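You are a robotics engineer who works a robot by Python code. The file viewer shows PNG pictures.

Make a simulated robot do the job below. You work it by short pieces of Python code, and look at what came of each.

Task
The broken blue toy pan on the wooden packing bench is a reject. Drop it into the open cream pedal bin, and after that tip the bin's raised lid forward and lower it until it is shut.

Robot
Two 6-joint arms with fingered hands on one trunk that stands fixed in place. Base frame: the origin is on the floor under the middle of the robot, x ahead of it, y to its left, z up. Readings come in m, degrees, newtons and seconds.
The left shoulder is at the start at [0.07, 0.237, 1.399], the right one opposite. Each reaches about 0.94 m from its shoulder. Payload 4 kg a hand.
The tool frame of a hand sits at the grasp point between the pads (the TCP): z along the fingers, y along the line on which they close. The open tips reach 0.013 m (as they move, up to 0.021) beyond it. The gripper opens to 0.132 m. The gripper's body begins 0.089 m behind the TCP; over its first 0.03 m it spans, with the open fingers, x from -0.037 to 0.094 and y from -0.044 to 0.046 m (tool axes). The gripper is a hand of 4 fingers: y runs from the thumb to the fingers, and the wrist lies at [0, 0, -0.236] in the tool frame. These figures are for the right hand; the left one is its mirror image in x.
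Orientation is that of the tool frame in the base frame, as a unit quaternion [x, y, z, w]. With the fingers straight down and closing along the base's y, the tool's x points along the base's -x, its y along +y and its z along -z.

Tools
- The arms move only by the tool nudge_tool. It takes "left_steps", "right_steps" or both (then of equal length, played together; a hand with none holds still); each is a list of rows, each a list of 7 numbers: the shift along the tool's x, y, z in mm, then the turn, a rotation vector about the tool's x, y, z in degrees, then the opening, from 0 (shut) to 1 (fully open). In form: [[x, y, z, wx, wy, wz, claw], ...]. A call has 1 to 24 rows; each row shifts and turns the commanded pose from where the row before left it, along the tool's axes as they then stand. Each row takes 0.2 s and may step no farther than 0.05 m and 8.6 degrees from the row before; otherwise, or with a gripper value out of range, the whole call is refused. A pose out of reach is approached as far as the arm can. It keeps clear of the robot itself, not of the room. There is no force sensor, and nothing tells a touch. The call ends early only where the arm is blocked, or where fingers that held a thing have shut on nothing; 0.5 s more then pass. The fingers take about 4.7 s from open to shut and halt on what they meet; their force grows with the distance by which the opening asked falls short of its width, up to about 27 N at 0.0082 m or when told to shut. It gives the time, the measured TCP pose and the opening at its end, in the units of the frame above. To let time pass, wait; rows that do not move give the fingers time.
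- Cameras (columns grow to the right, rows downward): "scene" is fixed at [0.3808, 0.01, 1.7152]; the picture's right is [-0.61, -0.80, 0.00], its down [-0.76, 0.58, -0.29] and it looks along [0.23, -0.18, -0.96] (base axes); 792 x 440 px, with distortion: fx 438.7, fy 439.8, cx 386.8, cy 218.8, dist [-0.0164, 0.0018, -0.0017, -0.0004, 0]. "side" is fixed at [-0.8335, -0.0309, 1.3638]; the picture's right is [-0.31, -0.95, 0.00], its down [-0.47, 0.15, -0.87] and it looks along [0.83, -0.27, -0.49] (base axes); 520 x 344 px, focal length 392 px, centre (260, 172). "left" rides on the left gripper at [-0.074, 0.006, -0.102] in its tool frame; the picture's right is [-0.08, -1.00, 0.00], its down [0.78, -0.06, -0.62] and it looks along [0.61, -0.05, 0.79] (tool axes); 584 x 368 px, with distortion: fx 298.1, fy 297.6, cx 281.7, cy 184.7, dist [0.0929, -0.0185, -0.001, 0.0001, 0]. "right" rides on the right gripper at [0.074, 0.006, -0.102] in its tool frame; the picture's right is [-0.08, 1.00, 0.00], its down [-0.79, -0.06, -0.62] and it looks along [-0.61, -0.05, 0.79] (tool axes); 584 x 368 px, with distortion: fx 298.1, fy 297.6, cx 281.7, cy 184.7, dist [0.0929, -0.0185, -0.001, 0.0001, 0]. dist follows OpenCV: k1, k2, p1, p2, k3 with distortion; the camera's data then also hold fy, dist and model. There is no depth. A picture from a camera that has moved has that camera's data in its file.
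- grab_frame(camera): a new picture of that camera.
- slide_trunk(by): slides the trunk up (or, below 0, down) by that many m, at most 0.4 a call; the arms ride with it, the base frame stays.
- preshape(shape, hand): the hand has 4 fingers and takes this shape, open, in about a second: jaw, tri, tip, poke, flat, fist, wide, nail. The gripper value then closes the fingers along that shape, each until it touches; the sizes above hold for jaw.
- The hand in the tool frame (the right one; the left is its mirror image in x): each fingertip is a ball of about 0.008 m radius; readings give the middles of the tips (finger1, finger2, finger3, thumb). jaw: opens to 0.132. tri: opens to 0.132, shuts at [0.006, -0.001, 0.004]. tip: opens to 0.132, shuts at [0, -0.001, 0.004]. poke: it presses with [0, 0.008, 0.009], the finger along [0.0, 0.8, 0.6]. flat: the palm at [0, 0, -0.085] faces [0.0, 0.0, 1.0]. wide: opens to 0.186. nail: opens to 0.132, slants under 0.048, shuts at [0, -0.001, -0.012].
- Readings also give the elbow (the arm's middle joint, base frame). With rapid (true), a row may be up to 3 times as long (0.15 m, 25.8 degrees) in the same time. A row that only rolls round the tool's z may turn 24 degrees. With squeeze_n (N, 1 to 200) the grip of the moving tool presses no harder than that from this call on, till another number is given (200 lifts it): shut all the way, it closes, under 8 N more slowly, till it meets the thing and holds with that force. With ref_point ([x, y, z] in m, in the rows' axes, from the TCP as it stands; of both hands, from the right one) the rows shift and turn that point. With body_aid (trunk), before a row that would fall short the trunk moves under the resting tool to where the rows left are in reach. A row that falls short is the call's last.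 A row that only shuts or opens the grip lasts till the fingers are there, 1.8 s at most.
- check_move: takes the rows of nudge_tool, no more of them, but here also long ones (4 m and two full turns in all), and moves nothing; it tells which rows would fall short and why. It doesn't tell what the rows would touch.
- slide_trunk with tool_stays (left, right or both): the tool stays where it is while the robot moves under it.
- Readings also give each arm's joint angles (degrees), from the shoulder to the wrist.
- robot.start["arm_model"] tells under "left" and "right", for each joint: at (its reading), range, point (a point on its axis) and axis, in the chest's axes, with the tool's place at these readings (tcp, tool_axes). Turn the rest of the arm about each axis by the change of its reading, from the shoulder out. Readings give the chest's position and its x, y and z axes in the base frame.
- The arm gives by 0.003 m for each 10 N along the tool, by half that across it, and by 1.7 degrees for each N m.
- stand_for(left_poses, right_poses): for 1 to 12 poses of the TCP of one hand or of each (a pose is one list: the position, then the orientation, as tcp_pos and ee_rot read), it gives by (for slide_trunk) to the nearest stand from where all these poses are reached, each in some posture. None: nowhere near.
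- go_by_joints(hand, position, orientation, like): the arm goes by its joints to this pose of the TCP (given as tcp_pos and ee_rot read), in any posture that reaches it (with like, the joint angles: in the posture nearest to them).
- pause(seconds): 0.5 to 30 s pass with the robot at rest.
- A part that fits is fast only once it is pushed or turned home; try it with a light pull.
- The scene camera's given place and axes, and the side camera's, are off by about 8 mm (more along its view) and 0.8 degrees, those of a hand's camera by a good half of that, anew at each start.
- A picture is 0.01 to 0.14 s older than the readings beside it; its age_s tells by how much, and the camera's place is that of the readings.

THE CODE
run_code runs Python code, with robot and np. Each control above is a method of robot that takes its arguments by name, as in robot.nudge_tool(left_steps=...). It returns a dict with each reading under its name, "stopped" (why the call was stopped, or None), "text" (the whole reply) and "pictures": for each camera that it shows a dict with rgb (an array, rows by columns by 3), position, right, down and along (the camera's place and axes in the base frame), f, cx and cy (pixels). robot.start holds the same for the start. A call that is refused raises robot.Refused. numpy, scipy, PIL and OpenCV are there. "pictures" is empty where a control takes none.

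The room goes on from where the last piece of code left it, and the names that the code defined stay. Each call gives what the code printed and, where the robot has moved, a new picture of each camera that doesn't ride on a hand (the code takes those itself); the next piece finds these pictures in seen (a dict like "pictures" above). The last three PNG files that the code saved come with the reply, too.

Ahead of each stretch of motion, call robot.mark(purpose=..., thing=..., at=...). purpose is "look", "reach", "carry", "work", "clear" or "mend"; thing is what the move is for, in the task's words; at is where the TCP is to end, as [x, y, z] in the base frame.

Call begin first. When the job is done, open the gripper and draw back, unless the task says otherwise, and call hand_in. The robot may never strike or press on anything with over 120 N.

Request:
begin()

```text
The code runs in /workdir/runs/start0.
time: 0.0
left_tcp_pos: [0.6988, 0.2368, 1.0114]
left_ee_rot: [0.0, 1.0, 0.0, 0.0]
left_gripper_width: 0.1318
left_shape: jaw
left_fingertips: [[-0.0231, 0.0734, 0.0047], [-0.0002, 0.0735, 0.0046], [0.0231, 0.0746, 0.0048], [0.0002, -0.0756, 0.0036]]
left_joint angles: [49.0, 0.0, 0.0, 56.3, 0.0, -105.4, 90.0]
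left_elbow: [0.36, 0.2357, 1.1893]
right_tcp_pos: [0.4065, -0.5275, 1.0124]
right_ee_rot: [-0.001, 1.0, -0.001, 0.001]
right_gripper_width: 0.1322
right_shape: jaw
right_fingertips: [[0.0231, 0.074, 0.0051], [0.0004, 0.074, 0.0054], [-0.0229, 0.0743, 0.0054], [-0.0001, -0.0746, 0.0041]]
right_joint angles: [-21.5, 86.7, 0.0, 106.4, 80.5, -70.3, -72.5]
right_elbow: [0.0917, -0.5945, 1.3694]
trunk travel left (down, up): [-0.882, 0.058]
chest position: [0.0007, 0.0001, 1.3996]
chest axes: [[1.0, -0.0001, -0.0003], [0.0001, 1.0, 0.0001], [0.0003, -0.0001, 1.0]]
at 0 s; pictures: scene, side
```

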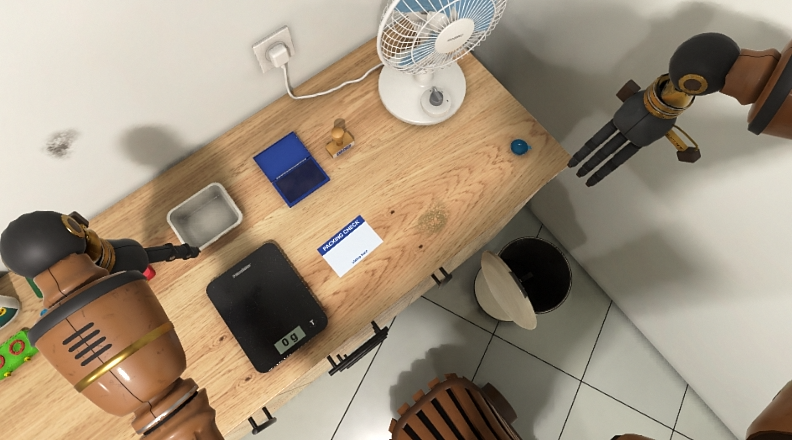

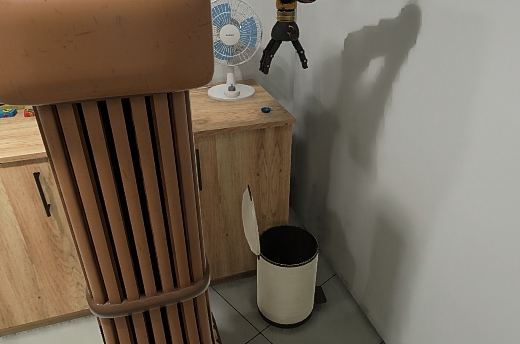

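```python
from PIL import Image
import cv2
print(robot.start.keys())
print(robot.start['arm_model'])
P={}
for c in ['scene','side','left','right']:
    r=robot.grab_frame(camera=c)
    P[c]=r['pictures'][c]
    print(c,{k:v for k,v in P[c].items() if k!='rgb'})
def up(im,box,s,name):
    I=Image.fromarray(im)
    if box: I=I.crop(box)
    I=I.resize((int(I.width*s),int(I.height*s)),Image.BICUBIC); I.save(name)
up(P['scene']['rgb'],None,2,'scene.png')
up(P['left']['rgb'],None,2,'left.png')
up(P['right']['rgb'],None,2,'right.png')
```

```text
dict_keys(['stopped', 'text', 'time', 'left_tcp_pos', 'left_ee_rot', 'left_gripper_width', 'left_shape', 'left_fingertips', 'left_joint angles', 'left_elbow', 'right_tcp_pos', 'right_ee_rot', 'right_gripper_width', 'right_shape', 'right_fingertips', 'right_joint angles', 'right_elbow', 'trunk travel left (down, up)', 'chest position', 'chest axes', 'pictures', 'arm_model'])
{'left': {'at': [49.05, 0.01, 0.0, 56.34, 0.01, -105.38, 90.0], 'range': [[-66.0, 170.0], [-23.0, 147.0], [0.0, 0.0], [2.0, 144.0], [-164.0, 164.0], [-115.0, 115.0], [-172.0, 172.0]], 'point': [[0.0696, 0.1639, 0.0003], [0.0696, 0.2368, 0.0003], [0.1508, 0.2368, -0.0702], [0.3608, 0.2369, -0.2109], [0.4745, 0.2369, -0.2121], [0.6984, 0.2369, -0.1504], [0.6985, 0.2369, -0.2054]], 'axis': [[0.0, -1.0, 0.0001], [0.6552, 0.0001, 0.7555], [0.0, 0.0, 0.0], [0.0001, -1.0, 0.0], [-0.9641, -0.0001, -0.2656], [0.0001, -1.0, 0.0001], [-0.0004, 0.0001, 1.0]], 'slides': [False, False, False, False, False, False, False], 'tcp': [0.6985, 0.2369, -0.3867], 'tool_axes': [[-1.0, -0.0002, -0.0004], [-0.0002, 1.0, -0.0001], [0.0004, -0.0001, -1.0]]}, 'right': {'at': [-21.55, 86.71, 0.0, 106.44, 80.52, -70.3, -72.54], 'range': [[-66.0, 170.0], [-23.0, 147.0], [0.0, 0.0], [2.0, 144.0],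 [-164.0, 164.0], [-115.0, 115.0], [-172.0, 172.0]], 'point': [[0.0696, -0.1637, 0.0003], [0.0696, -0.2366, 0.0003], [0.0673, -0.344, -0.0054], [0.0911, -0.5944, -0.0303], [0.1969, -0.5935, -0.072], [0.4055, -0.5279, -0.1502], [0.4055, -0.5279, -0.2052]], 'axis': [[0.0, -1.0, 0.0001], [-0.9302, 0.0, 0.367], [0.0, 0.0, 0.0], [0.3664, -0.0573, 0.9287], [0.8982, 0.2825, -0.3369], [0.3001, -0.9539, 0.0001], [0.0003, 0.0, -1.0]], 'slides': [False, False, False, False, False, False, False], 'tcp': [0.4056, -0.5279, -0.3866], 'tool_axes': [[-1.0, 0.0, -0.0003], [0.0, 1.0, 0.0], [0.0003, 0.0, -1.0]]}}
scene {'position': array([0.3808, 0.01  , 1.7152]), 'right': array([-0.6064, -0.7951,  0.    ]), 'down': array([-0.76  ,  0.5797, -0.2938]), 'along': array([ 0.2336, -0.1782, -0.9559]), 'f': 438.7, 'cx': 386.8, 'cy': 218.8, 'fy': 439.8, 'dist': array([-0.0164,  0.0018, -0.0017, -0.0004,  0.    ]), 'model': 'radial', 'age_s': 0.049}
side {'position': array([-0.8335, -0.0309,  1.3638]), 'right': array([-0.3139, -0.9494,  0.    ]), 'down': array([-0.4651,  0.1538, -0.8718]), 'along': array([ 0.8277, -0.2737, -0.4898]), 'f': 392.3, 'cx': 260.0, 'cy': 172.0, 'age_s': 0.028}
left {'position': array([0.7739, 0.2426, 1.1115]), 'right': array([ 7.69e-02, -9.97e-01, -4.00e-04]), 'down': array([-0.7854, -0.0609,  0.616 ]), 'along': array([-0.6141, -0.0471, -0.7878]), 'f': 298.1, 'cx': 281.7, 'cy': 184.7, 'fy': 297.6, 'dist': array([ 0.0929, -0.0185, -0.001 ,  0.0001,  0.    ]), 'model': 'radial', 'age_s': 0.048}
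right {'position': array([ 0.3321, -0.5229,  1.1143]), 'right': array([ 7.870e-02,  9.969e-01, -5.000e-04]), 'down': array([ 0.7849, -0.0617,  0.6166]), 'along': array([ 0.6146, -0.0489, -0.7872]), 'f': 298.1, 'cx': 281.7, 'cy': 184.7, 'fy': 297.6, 'dist': array([ 0.0929, -0.0185, -0.001 ,  0.0001,  0.    ]), 'model': 'radial', 'age_s': 0.015}
at 0 s; pictures: scene.png, left.png, right.png
```

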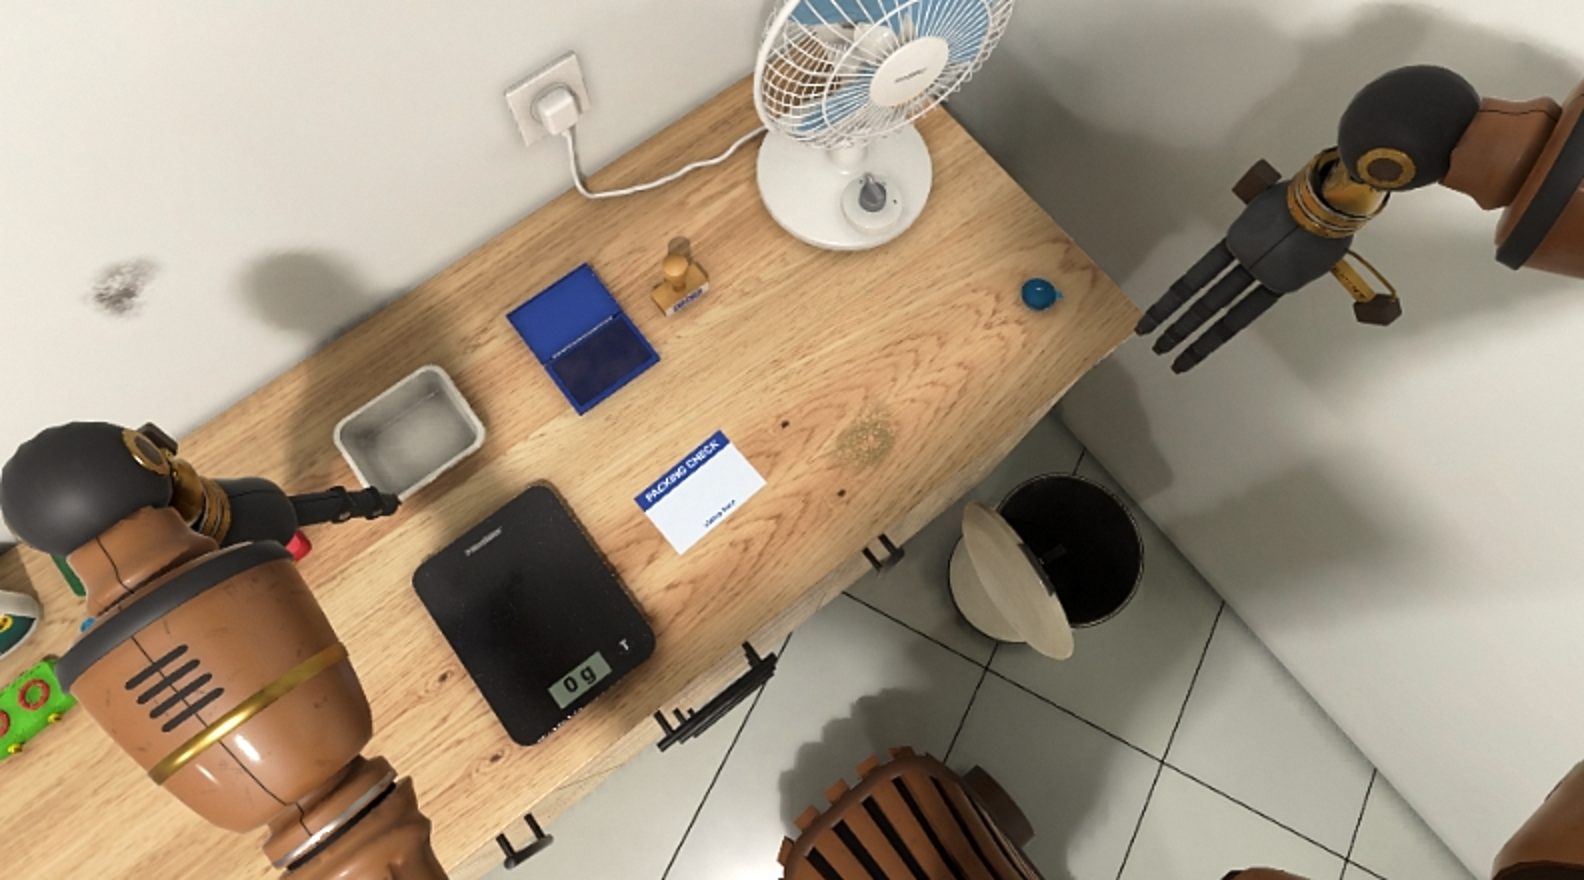

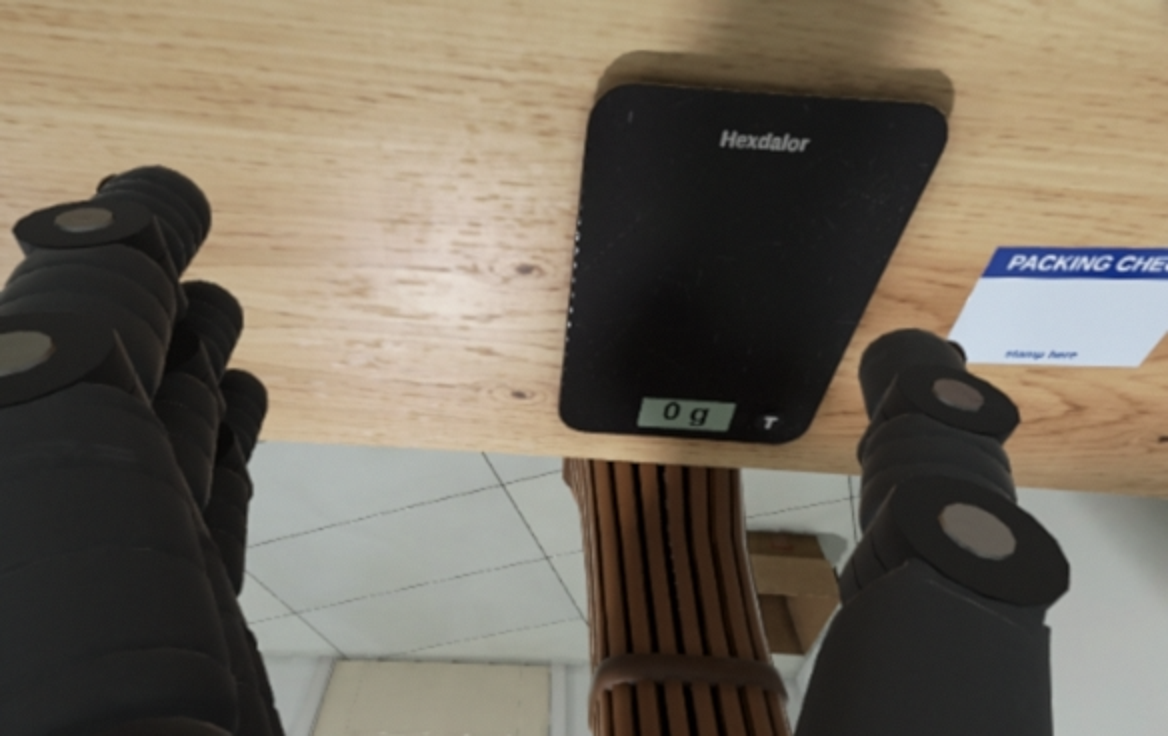

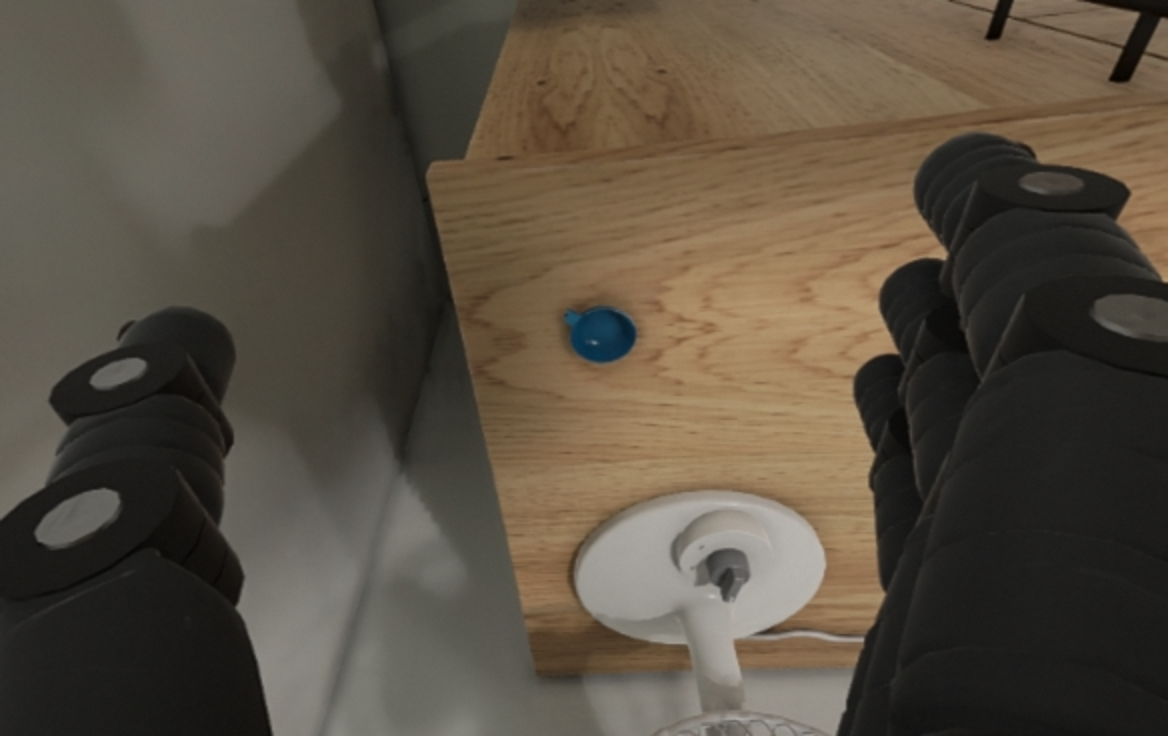

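```python
up(P['right']['rgb'],(265,135,335,200),12,'a.png')
up(P['side']['rgb'],(220,170,350,344),6,'b.png')
up(P['scene']['rgb'],(455,220,595,345),8,'c.png')
```

```text
at 0 s; pictures: a.png, b.png, c.png
```

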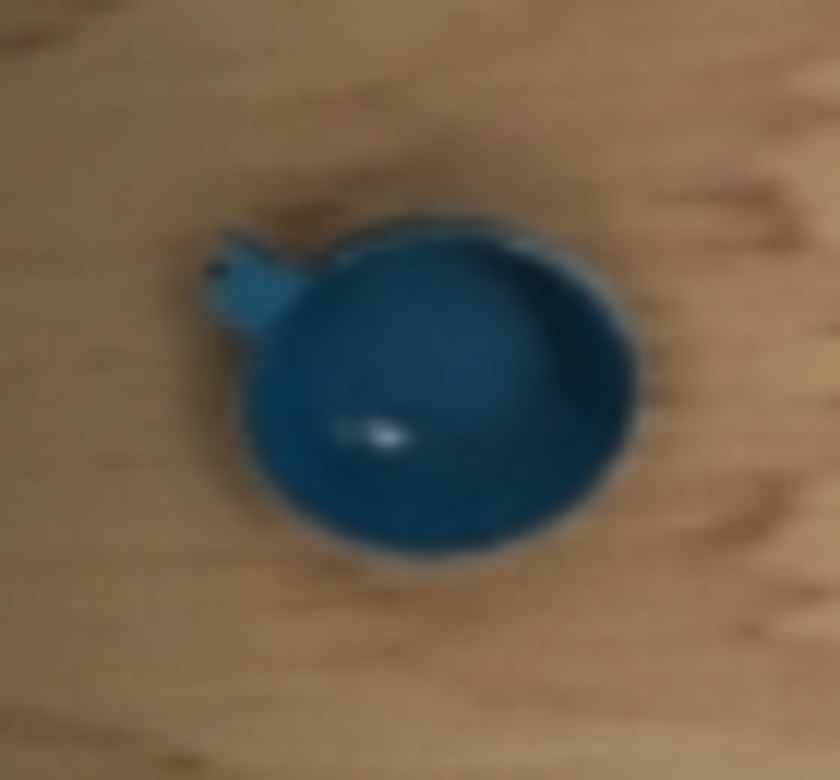

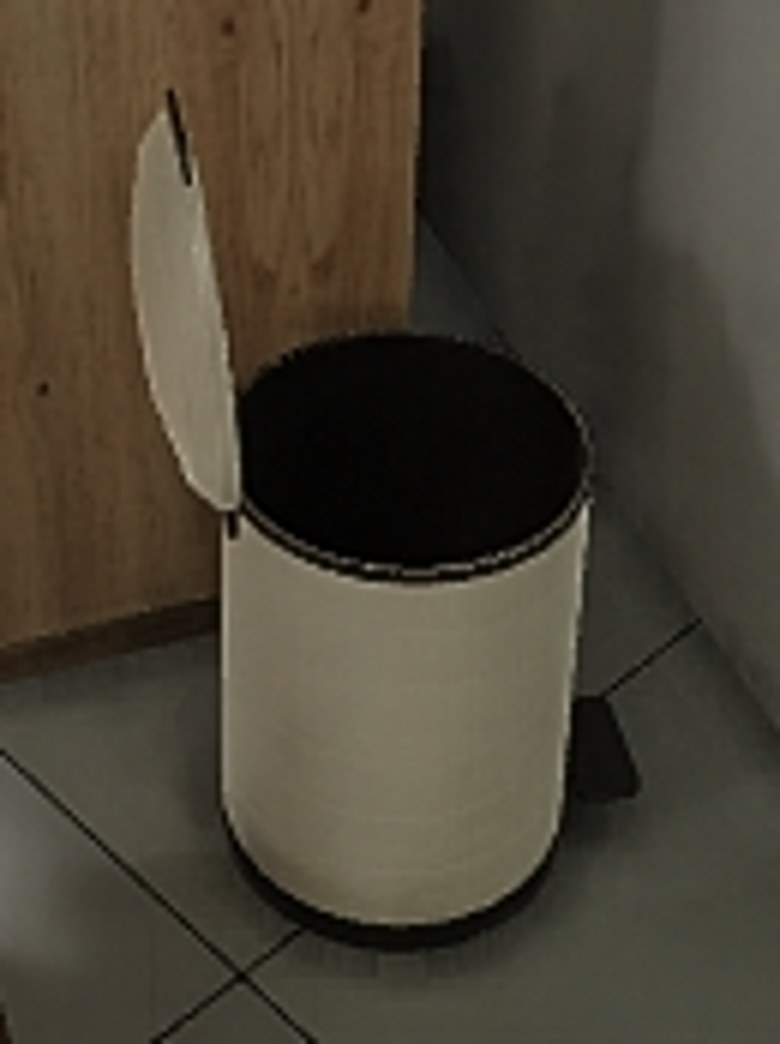

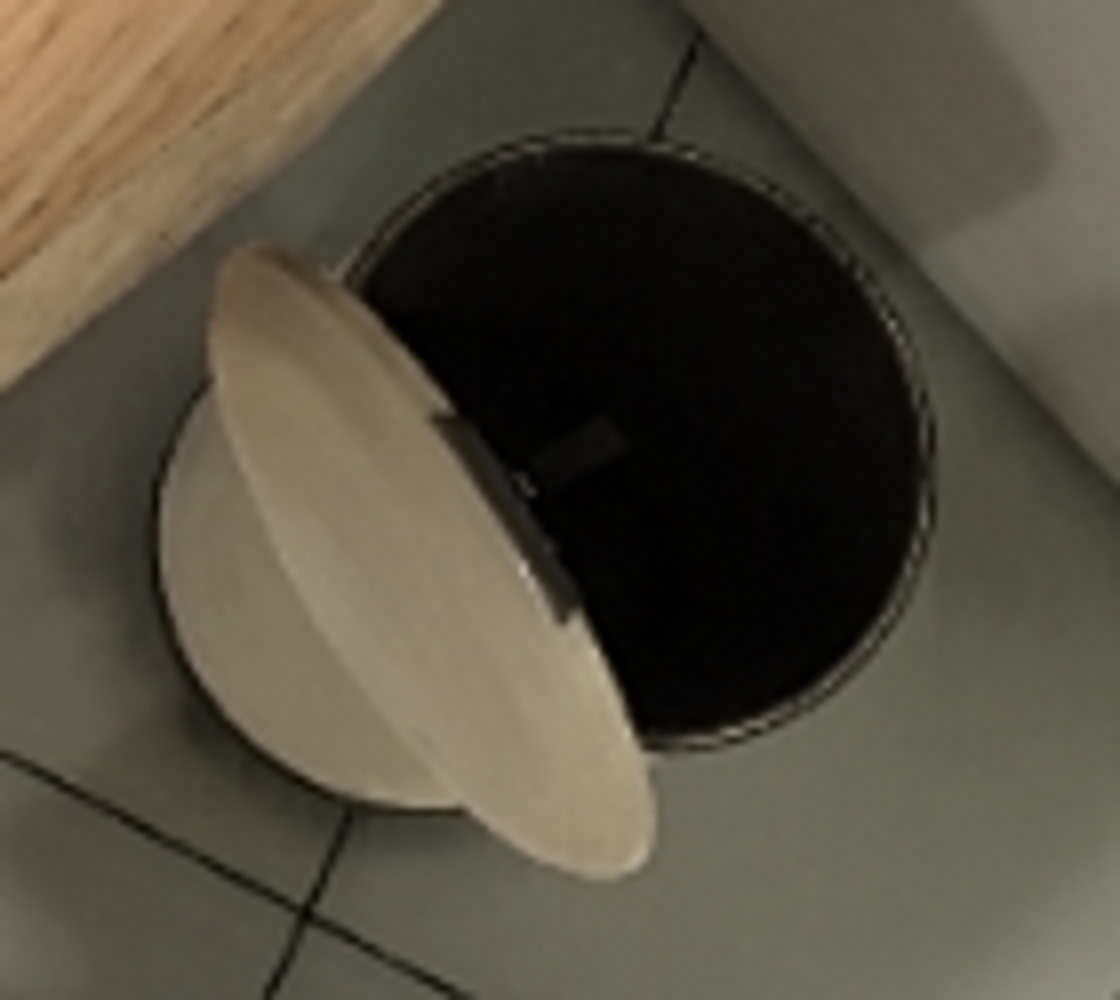

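```python
up(P['side']['rgb'],(0,90,70,130),12,'a.png')
up(P['scene']['rgb'],(0,240,180,400),6,'b.png')
up(P['side']['rgb'],None,3,'c.png')
```

```text
at 0 s; pictures: a.png, b.png, c.png
```

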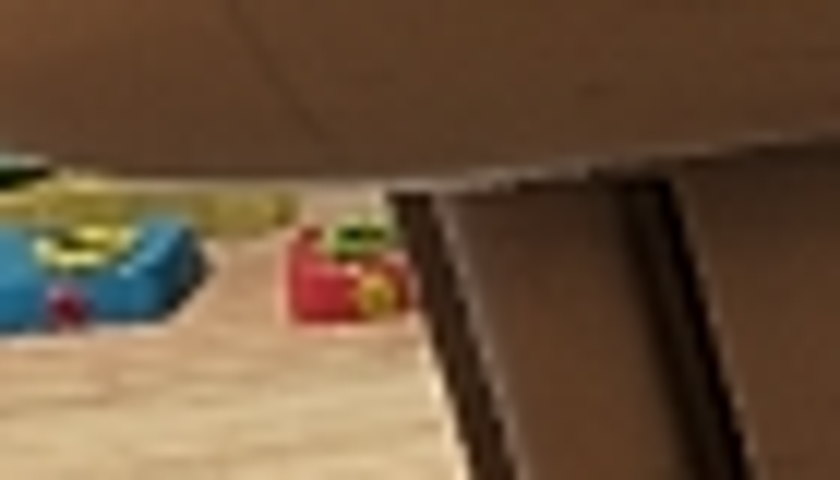

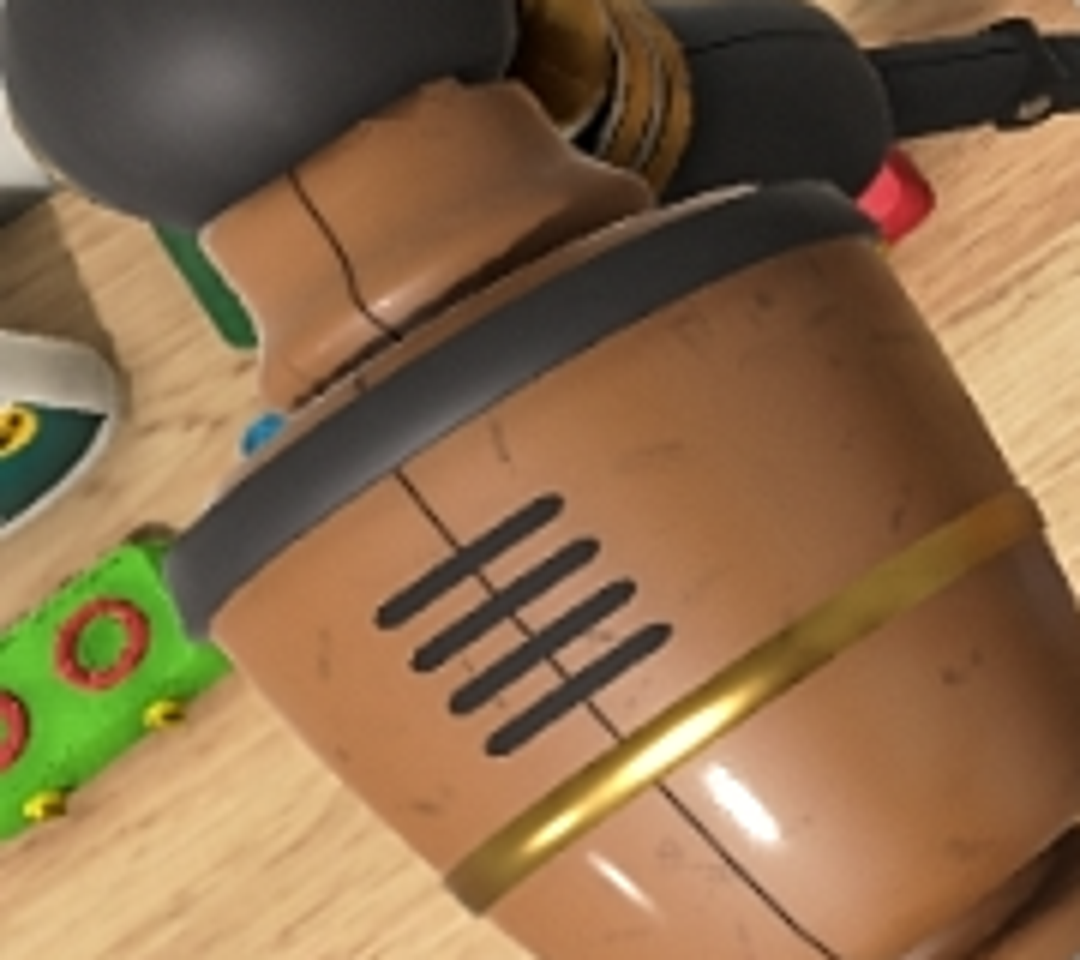

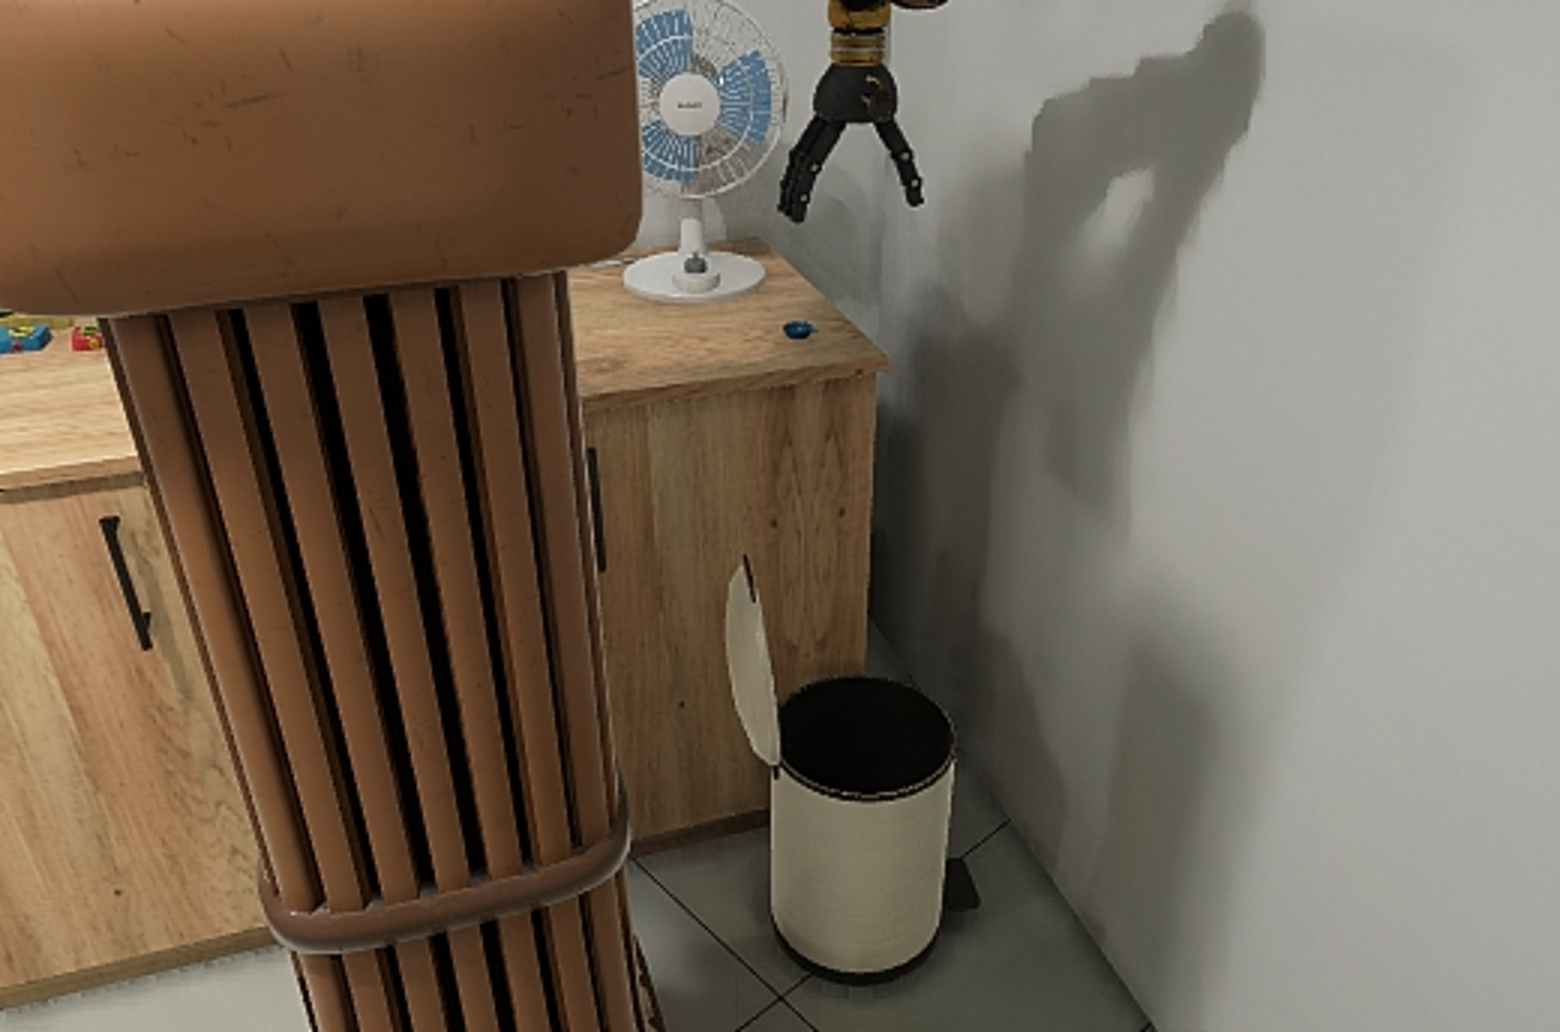

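```python
from scipy.spatial.transform import Rotation as Rot
from scipy.optimize import least_squares
np.set_printoptions(precision=4,suppress=True,linewidth=160)
def KD(p):
    K=np.array([[p['f'],0,p['cx']],[0,p.get('fy',p['f']),p['cy']],[0,0,1.]])
    D=np.array(p.get('dist',np.zeros(5)),float)
    return K,D
def RM(p): return np.array([p['right'],p['down'],p['along']],float)
def ray(p,uv):
    K,D=KD(p)
    n=cv2.undistortPoints(np.array([[uv]],float),K,D)[0,0]
    d=RM(p).T@np.array([n[0],n[1],1]); return np.array(p['position'],float),d/np.linalg.norm(d)
def proj(p,X):
    K,D=KD(p); X=np.atleast_2d(X).astype(float)
    c=(X-p['position'])@RM(p).T
    return cv2.projectPoints(c,np.zeros(3),np.zeros(3),K,D)[0][:,0]
def onz(p,uv,z):
    o,d=ray(p,uv); return o+d*(z-o[2])/d[2]
def tri(obs):
    A=np.zeros((3,3));b=np.zeros(3);R=[]
    for p,uv in obs:
        o,d=ray(p,uv);M=np.eye(3)-np.outer(d,d);A+=M;b+=M@o;R.append((o,M))
    X=np.linalg.solve(A,b)
    return X,[round(float(np.linalg.norm(M@(X-o))),4) for o,M in R]
S,Sd,Rc,Lc=P['scene'],P['side'],P['right'],P['left']
print('pan',tri([(S,(519,146.7)),(Sd,(265.5,109)),(Rc,(301.3,167))]))
print('pan',tri([(S,(519,146.7)),(Rc,(301.3,167))]))
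print('corner',tri([(Sd,(295.5,119.3)),(Rc,(213,87))]))
print('knob',tri([(S,(435.5,96)),(Sd,(231.5,87)),(Rc,(364,288))]))
print('card', tri([(S,(317,249)),(Lc,(499,123))]),tri([(S,(340.5,277)),(Lc,(467,180))]))
print('0g', tri([(S,(289.5,340)),(Lc,(343,207))]))
print('knot', tri([(S,(247,379)),(Lc,(260.5,197))]),tri([(S,(222,338.5)),(Lc,(263,135))]))
print('tab', tri([(S,(455+445/8,220+418/8)),(Sd,(220+170/6,170+90/6))]),tri([(S,(455+570/8,220+615/8)),(Sd,(220+188/6,170+183/6))]))
for uv in [(530,207),(612,300),(688,383),(735,435)]: print('wall S',onz(S,uv,0))
for uv in [(291,208),(336,272),(384,342)]: print('wall Sd',onz(Sd,uv,0))
r=robot.start
for nm in ['right','left']:
  Rr=Rot.from_quat(r[nm+'_ee_rot']); tips=np.array(r[nm+'_tcp_pos'])+Rr.apply(r[nm+'_fingertips'])
  print(proj(S,tips),proj(Sd,tips),proj(P[nm],tips))
```

```text
pan (array([ 0.5509, -0.5097,  0.8147]), [0.0102, 0.0096, 0.0103])
pan (array([ 0.5599, -0.5149,  0.7869]), [0.0001, 0.0001])
corner (array([ 0.4379, -0.5966,  0.8138]), [0.0043, 0.0043])
knob (array([ 0.7564, -0.4248,  0.8507]), [0.0099, 0.0107, 0.0075])
card (array([ 0.639 , -0.0009,  0.8083]), [0.0, 0.0]) (array([ 0.5607, -0.0058,  0.8057]), [0.0002, 0.0002])
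0g (array([0.5177, 0.1449, 0.8233]), [0.0019, 0.0019])
knot (array([0.5093, 0.2542, 0.8038]), [0.0032, 0.0032]) (array([0.6048, 0.2537, 0.8049]), [0.0025, 0.0025])
tab (array([ 0.3461, -0.3675,  0.6167]), [0.0088, 0.0088]) (array([ 0.2746, -0.3599,  0.597 ]), [0.0054, 0.0054])
wall S [ 0.4813 -0.8109  0.    ]
wall S [ 0.0055 -0.8062 -0.    ]
wall S [-0.3835 -0.8114  0.    ]
wall S [-0.6086 -0.8129  0.    ]
wall Sd [ 0.986  -0.8318  0.    ]
wall Sd [ 0.4083 -0.8323  0.    ]
wall Sd [-0.0052 -0.8281  0.    ]
[[597.8022 182.5646]
 [588.4708 173.0077]
 [578.9715 163.3577]
 [646.4418 126.2179]] [[265.844   75.2618]
 [263.6239  73.5726]
 [261.3269  71.8061]
 [304.2294  69.3967]] [[484.0018 101.1976]
 [463.982  154.1374]
 [449.4505 197.048 ]
 [113.8255 180.5214]]
[[110.7669 294.8203]
 [117.22   306.336 ]
 [123.4475 318.6367]
 [197.5855 251.3568]] [[27.2826 68.9395]
 [26.0633 70.5609]
 [24.4852 72.3717]
 [72.7829 66.8134]] [[ 82.9379 107.1532]
 [102.2694 160.6386]
 [115.0983 202.7904]
 [457.1702 185.1105]]
at 0 s; pictures: none, as the robot has not moved
```

```python
from PIL import ImageDraw
def view(p,box,s,name,pts=None,lines=None,gamma=1.0,grid=10):
    im=(255*(p['rgb']/255.)**gamma).astype(np.uint8)
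    I=Image.fromarray(im).crop(box); I=I.resize((I.width*s,I.height*s),Image.BICUBIC)
    d=ImageDraw.Draw(I)
    f=lambda u,v:((u+0.5-box[0])*s,(v+0.5-box[1])*s)
    if grid:
        for u in range((box[0]//grid+1)*grid,box[2],grid):
            x,_=f(u,0); d.line([x,0,x,8],fill='yellow'); d.text((x+2,8),str(u),fill='yellow')
        for v in range((box[1]//grid+1)*grid,box[3],grid):
            _,y=f(0,v); d.line([0,y,8,y],fill='yellow'); d.text((10,y-5),str(v),fill='yellow')
    if pts is not None:
        for u,v in proj(p,pts):
            x,y=f(u,v); d.ellipse([x-3,y-3,x+3,y+3],outline='red',fill='red')
    if lines is not None:
        for L in lines:
            d.line([f(u,v) for u,v in proj(p,L)],fill='lime')
    I.save(name); return I
def tipsof(r,nm='right'):
    return np.array(r[nm+'_tcp_pos'])+Rot.from_quat(r[nm+'_ee_rot']).apply(r[nm+'_fingertips'])
def ballring(p,c,rad=0.008):
    d=c-p['position'];d/=np.linalg.norm(d);a=np.cross(d,[0.3,0.2,1]);a/=np.linalg.norm(a);b=np.cross(d,a)
    t=np.linspace(0,2*np.pi,40)[:,None];return c+rad*(a*np.cos(t)+b*np.sin(t))
T=tipsof(robot.start)
view(S,(555,110,675,200),10,'a.png',T,[ballring(S,c) for c in T],0.7)
view(Sd,(250,20,320,130),10,'b.png',T,[ballring(Sd,c) for c in T],0.7)
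view(Rc,(0,40,584,260),3,'c.png',T,[ballring(Rc,c) for c in T],0.7,grid=20)
```

```text
at 0 s; pictures: a.png, b.png, c.png
```

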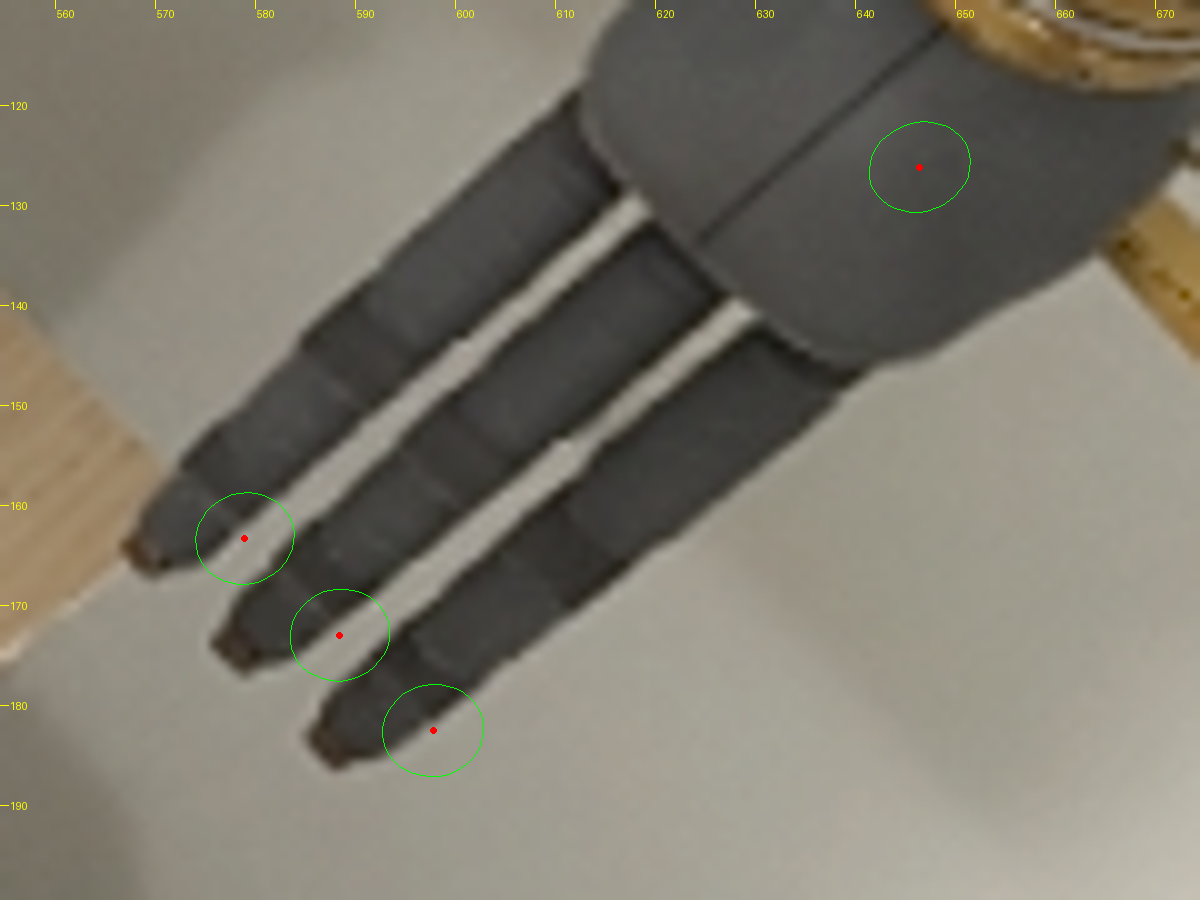

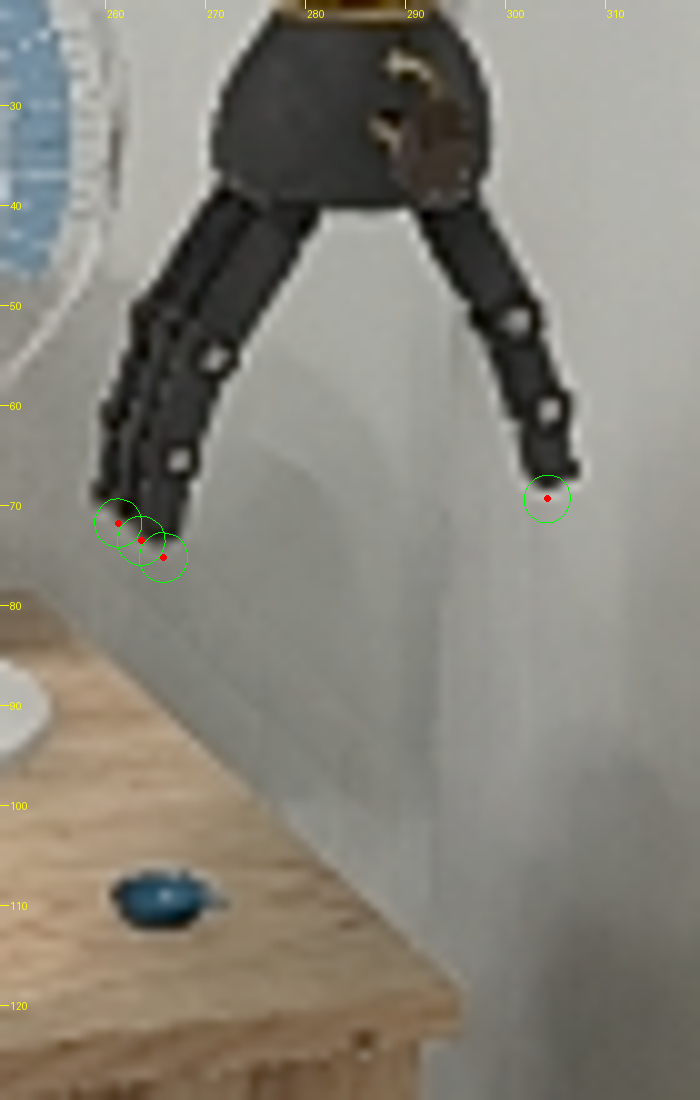

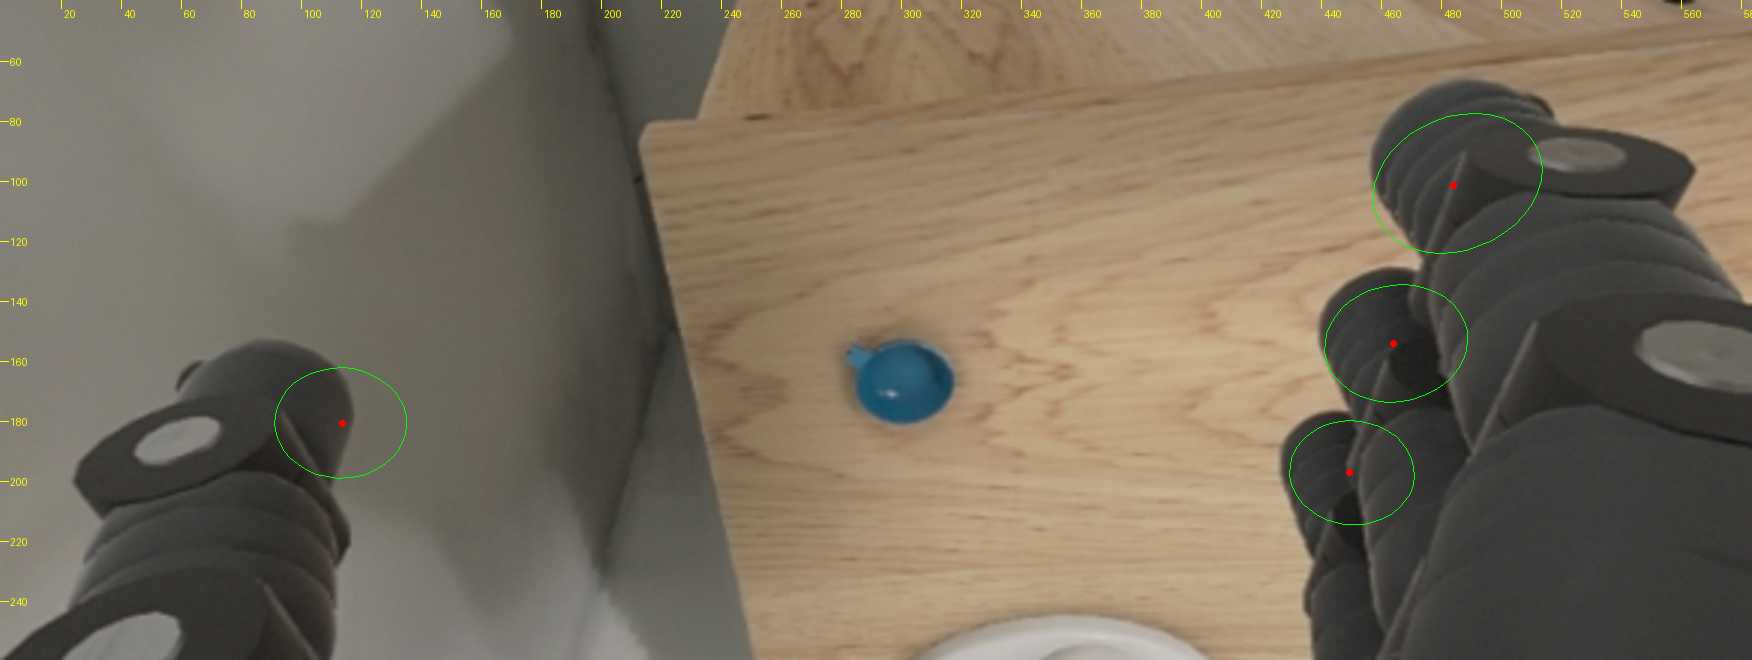

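```python
TL=tipsof(robot.start,'left')
view(S,(150,225,290,400),6,'a.png',TL,[ballring(S,c) for c in TL],0.8)
view(Lc,(0,20,584,260),3,'b.png',TL,[ballring(Lc,c) for c in TL],0.8,grid=20)
view(S,(360,40,580,300),5,'c.png',None,None,0.9)
```

```text
at 0 s; pictures: a.png, b.png, c.png
```

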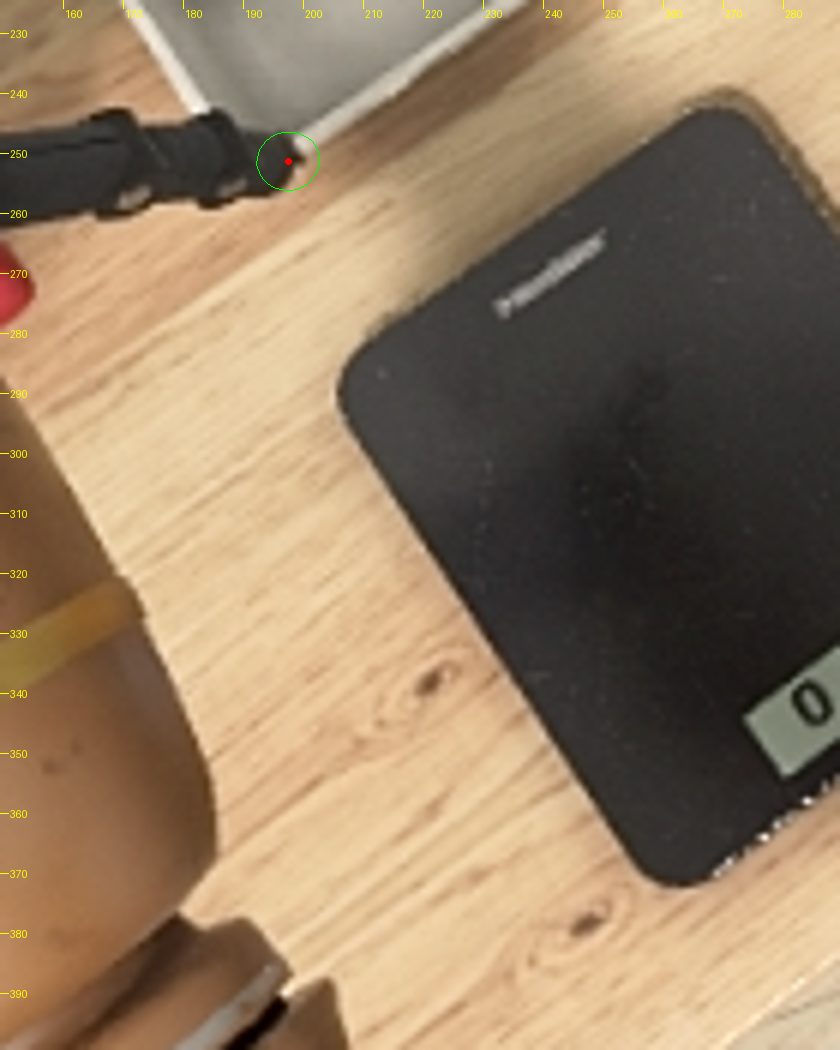

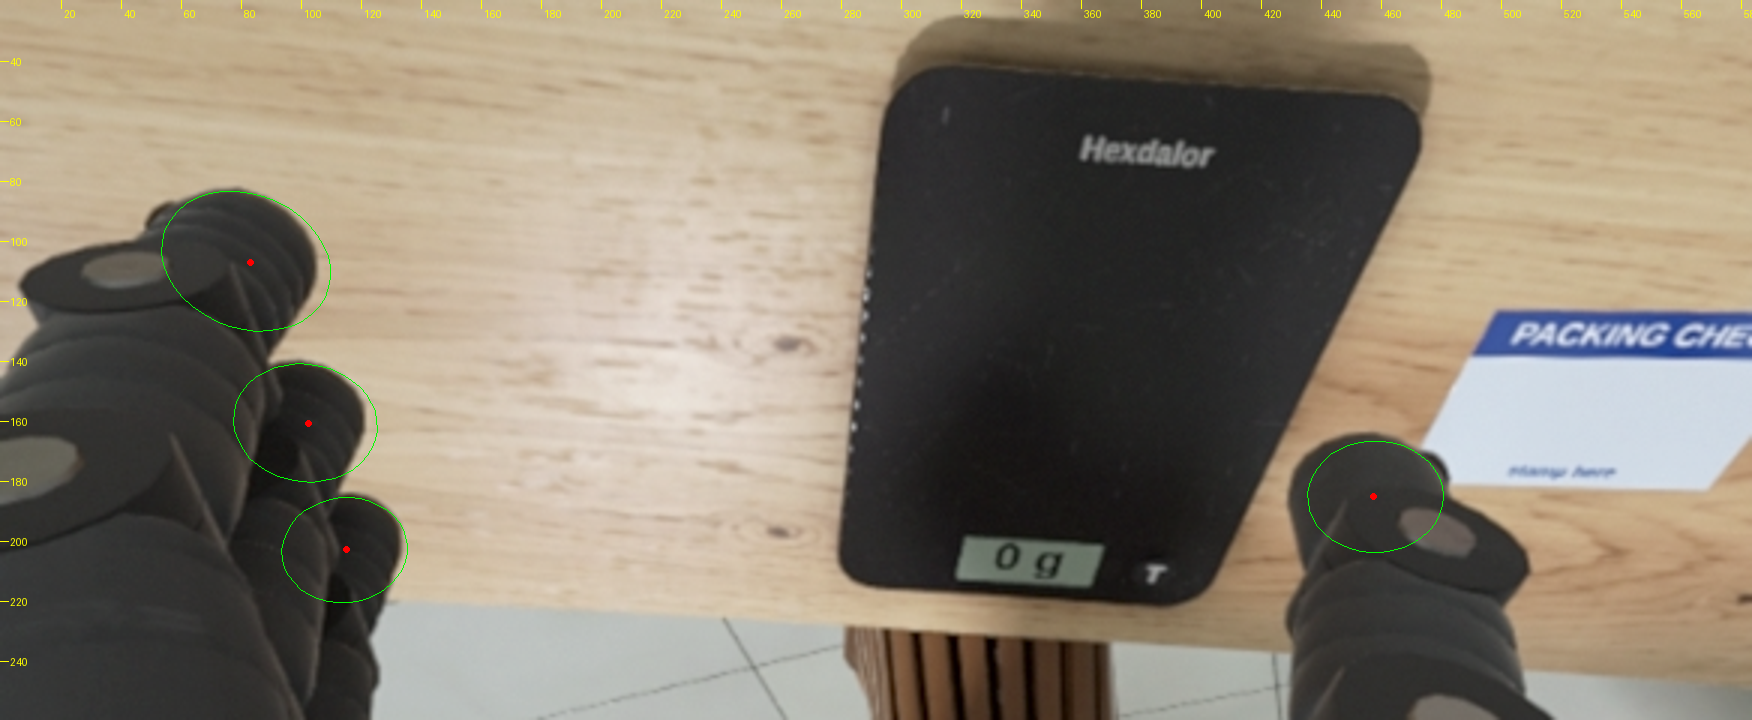

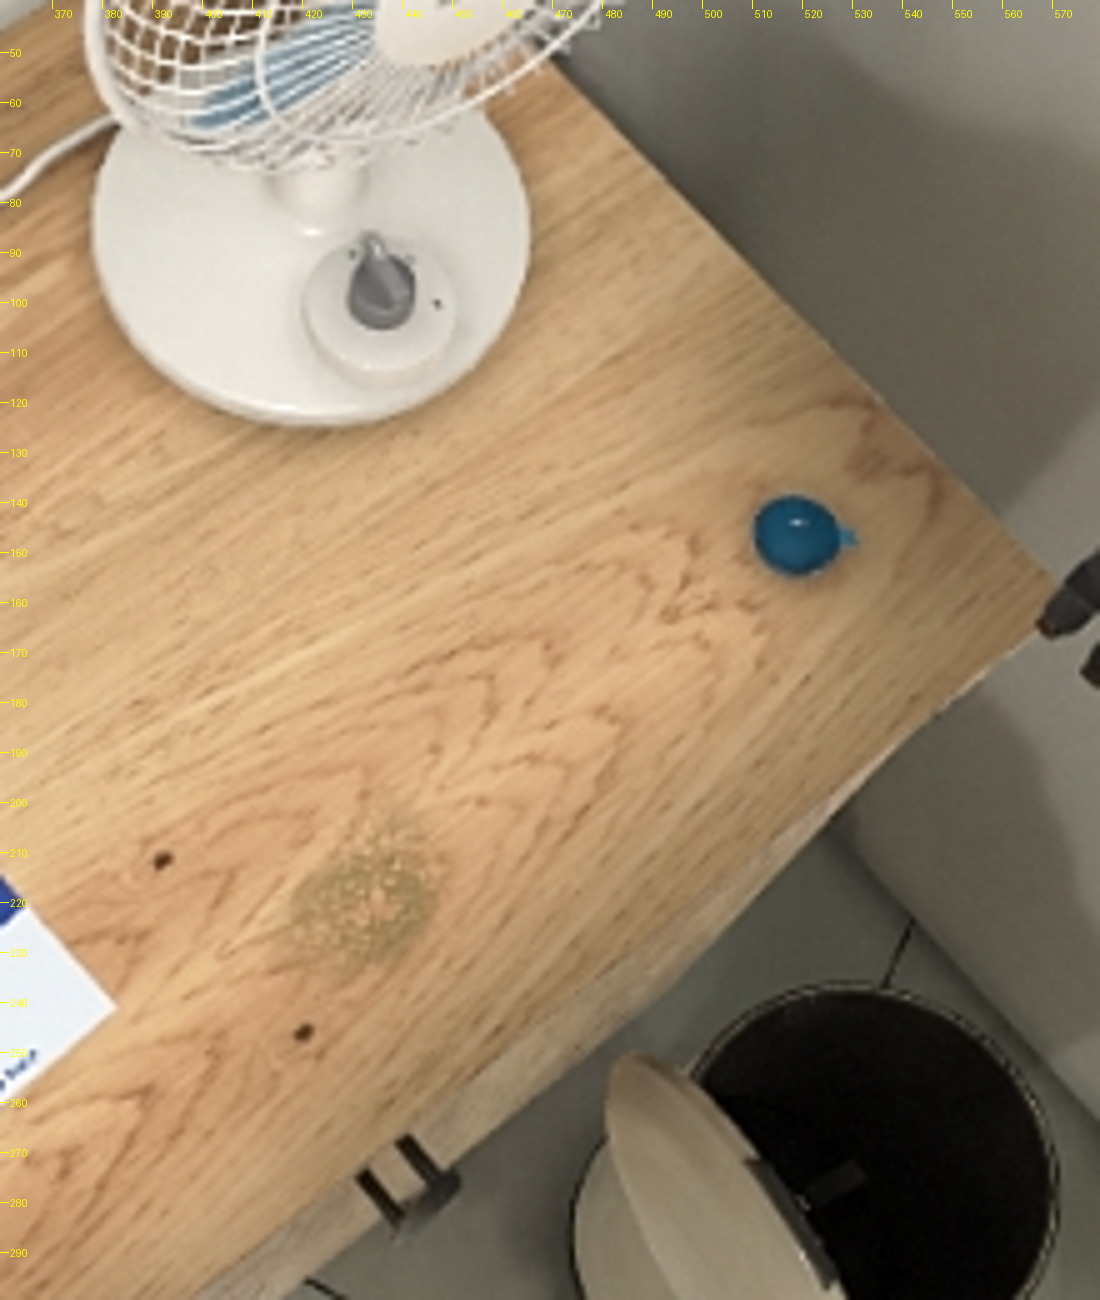

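```python
view(Sd,(185,60,310,200),8,'a.png',None,None,0.8)
view(Rc,(190,0,584,368),3,'b.png',None,None,0.8,grid=20)
view(Sd,(195,215,400,344),7,'c.png',None,None,0.6)
```

```text
at 0 s; pictures: a.png, b.png, c.png
```

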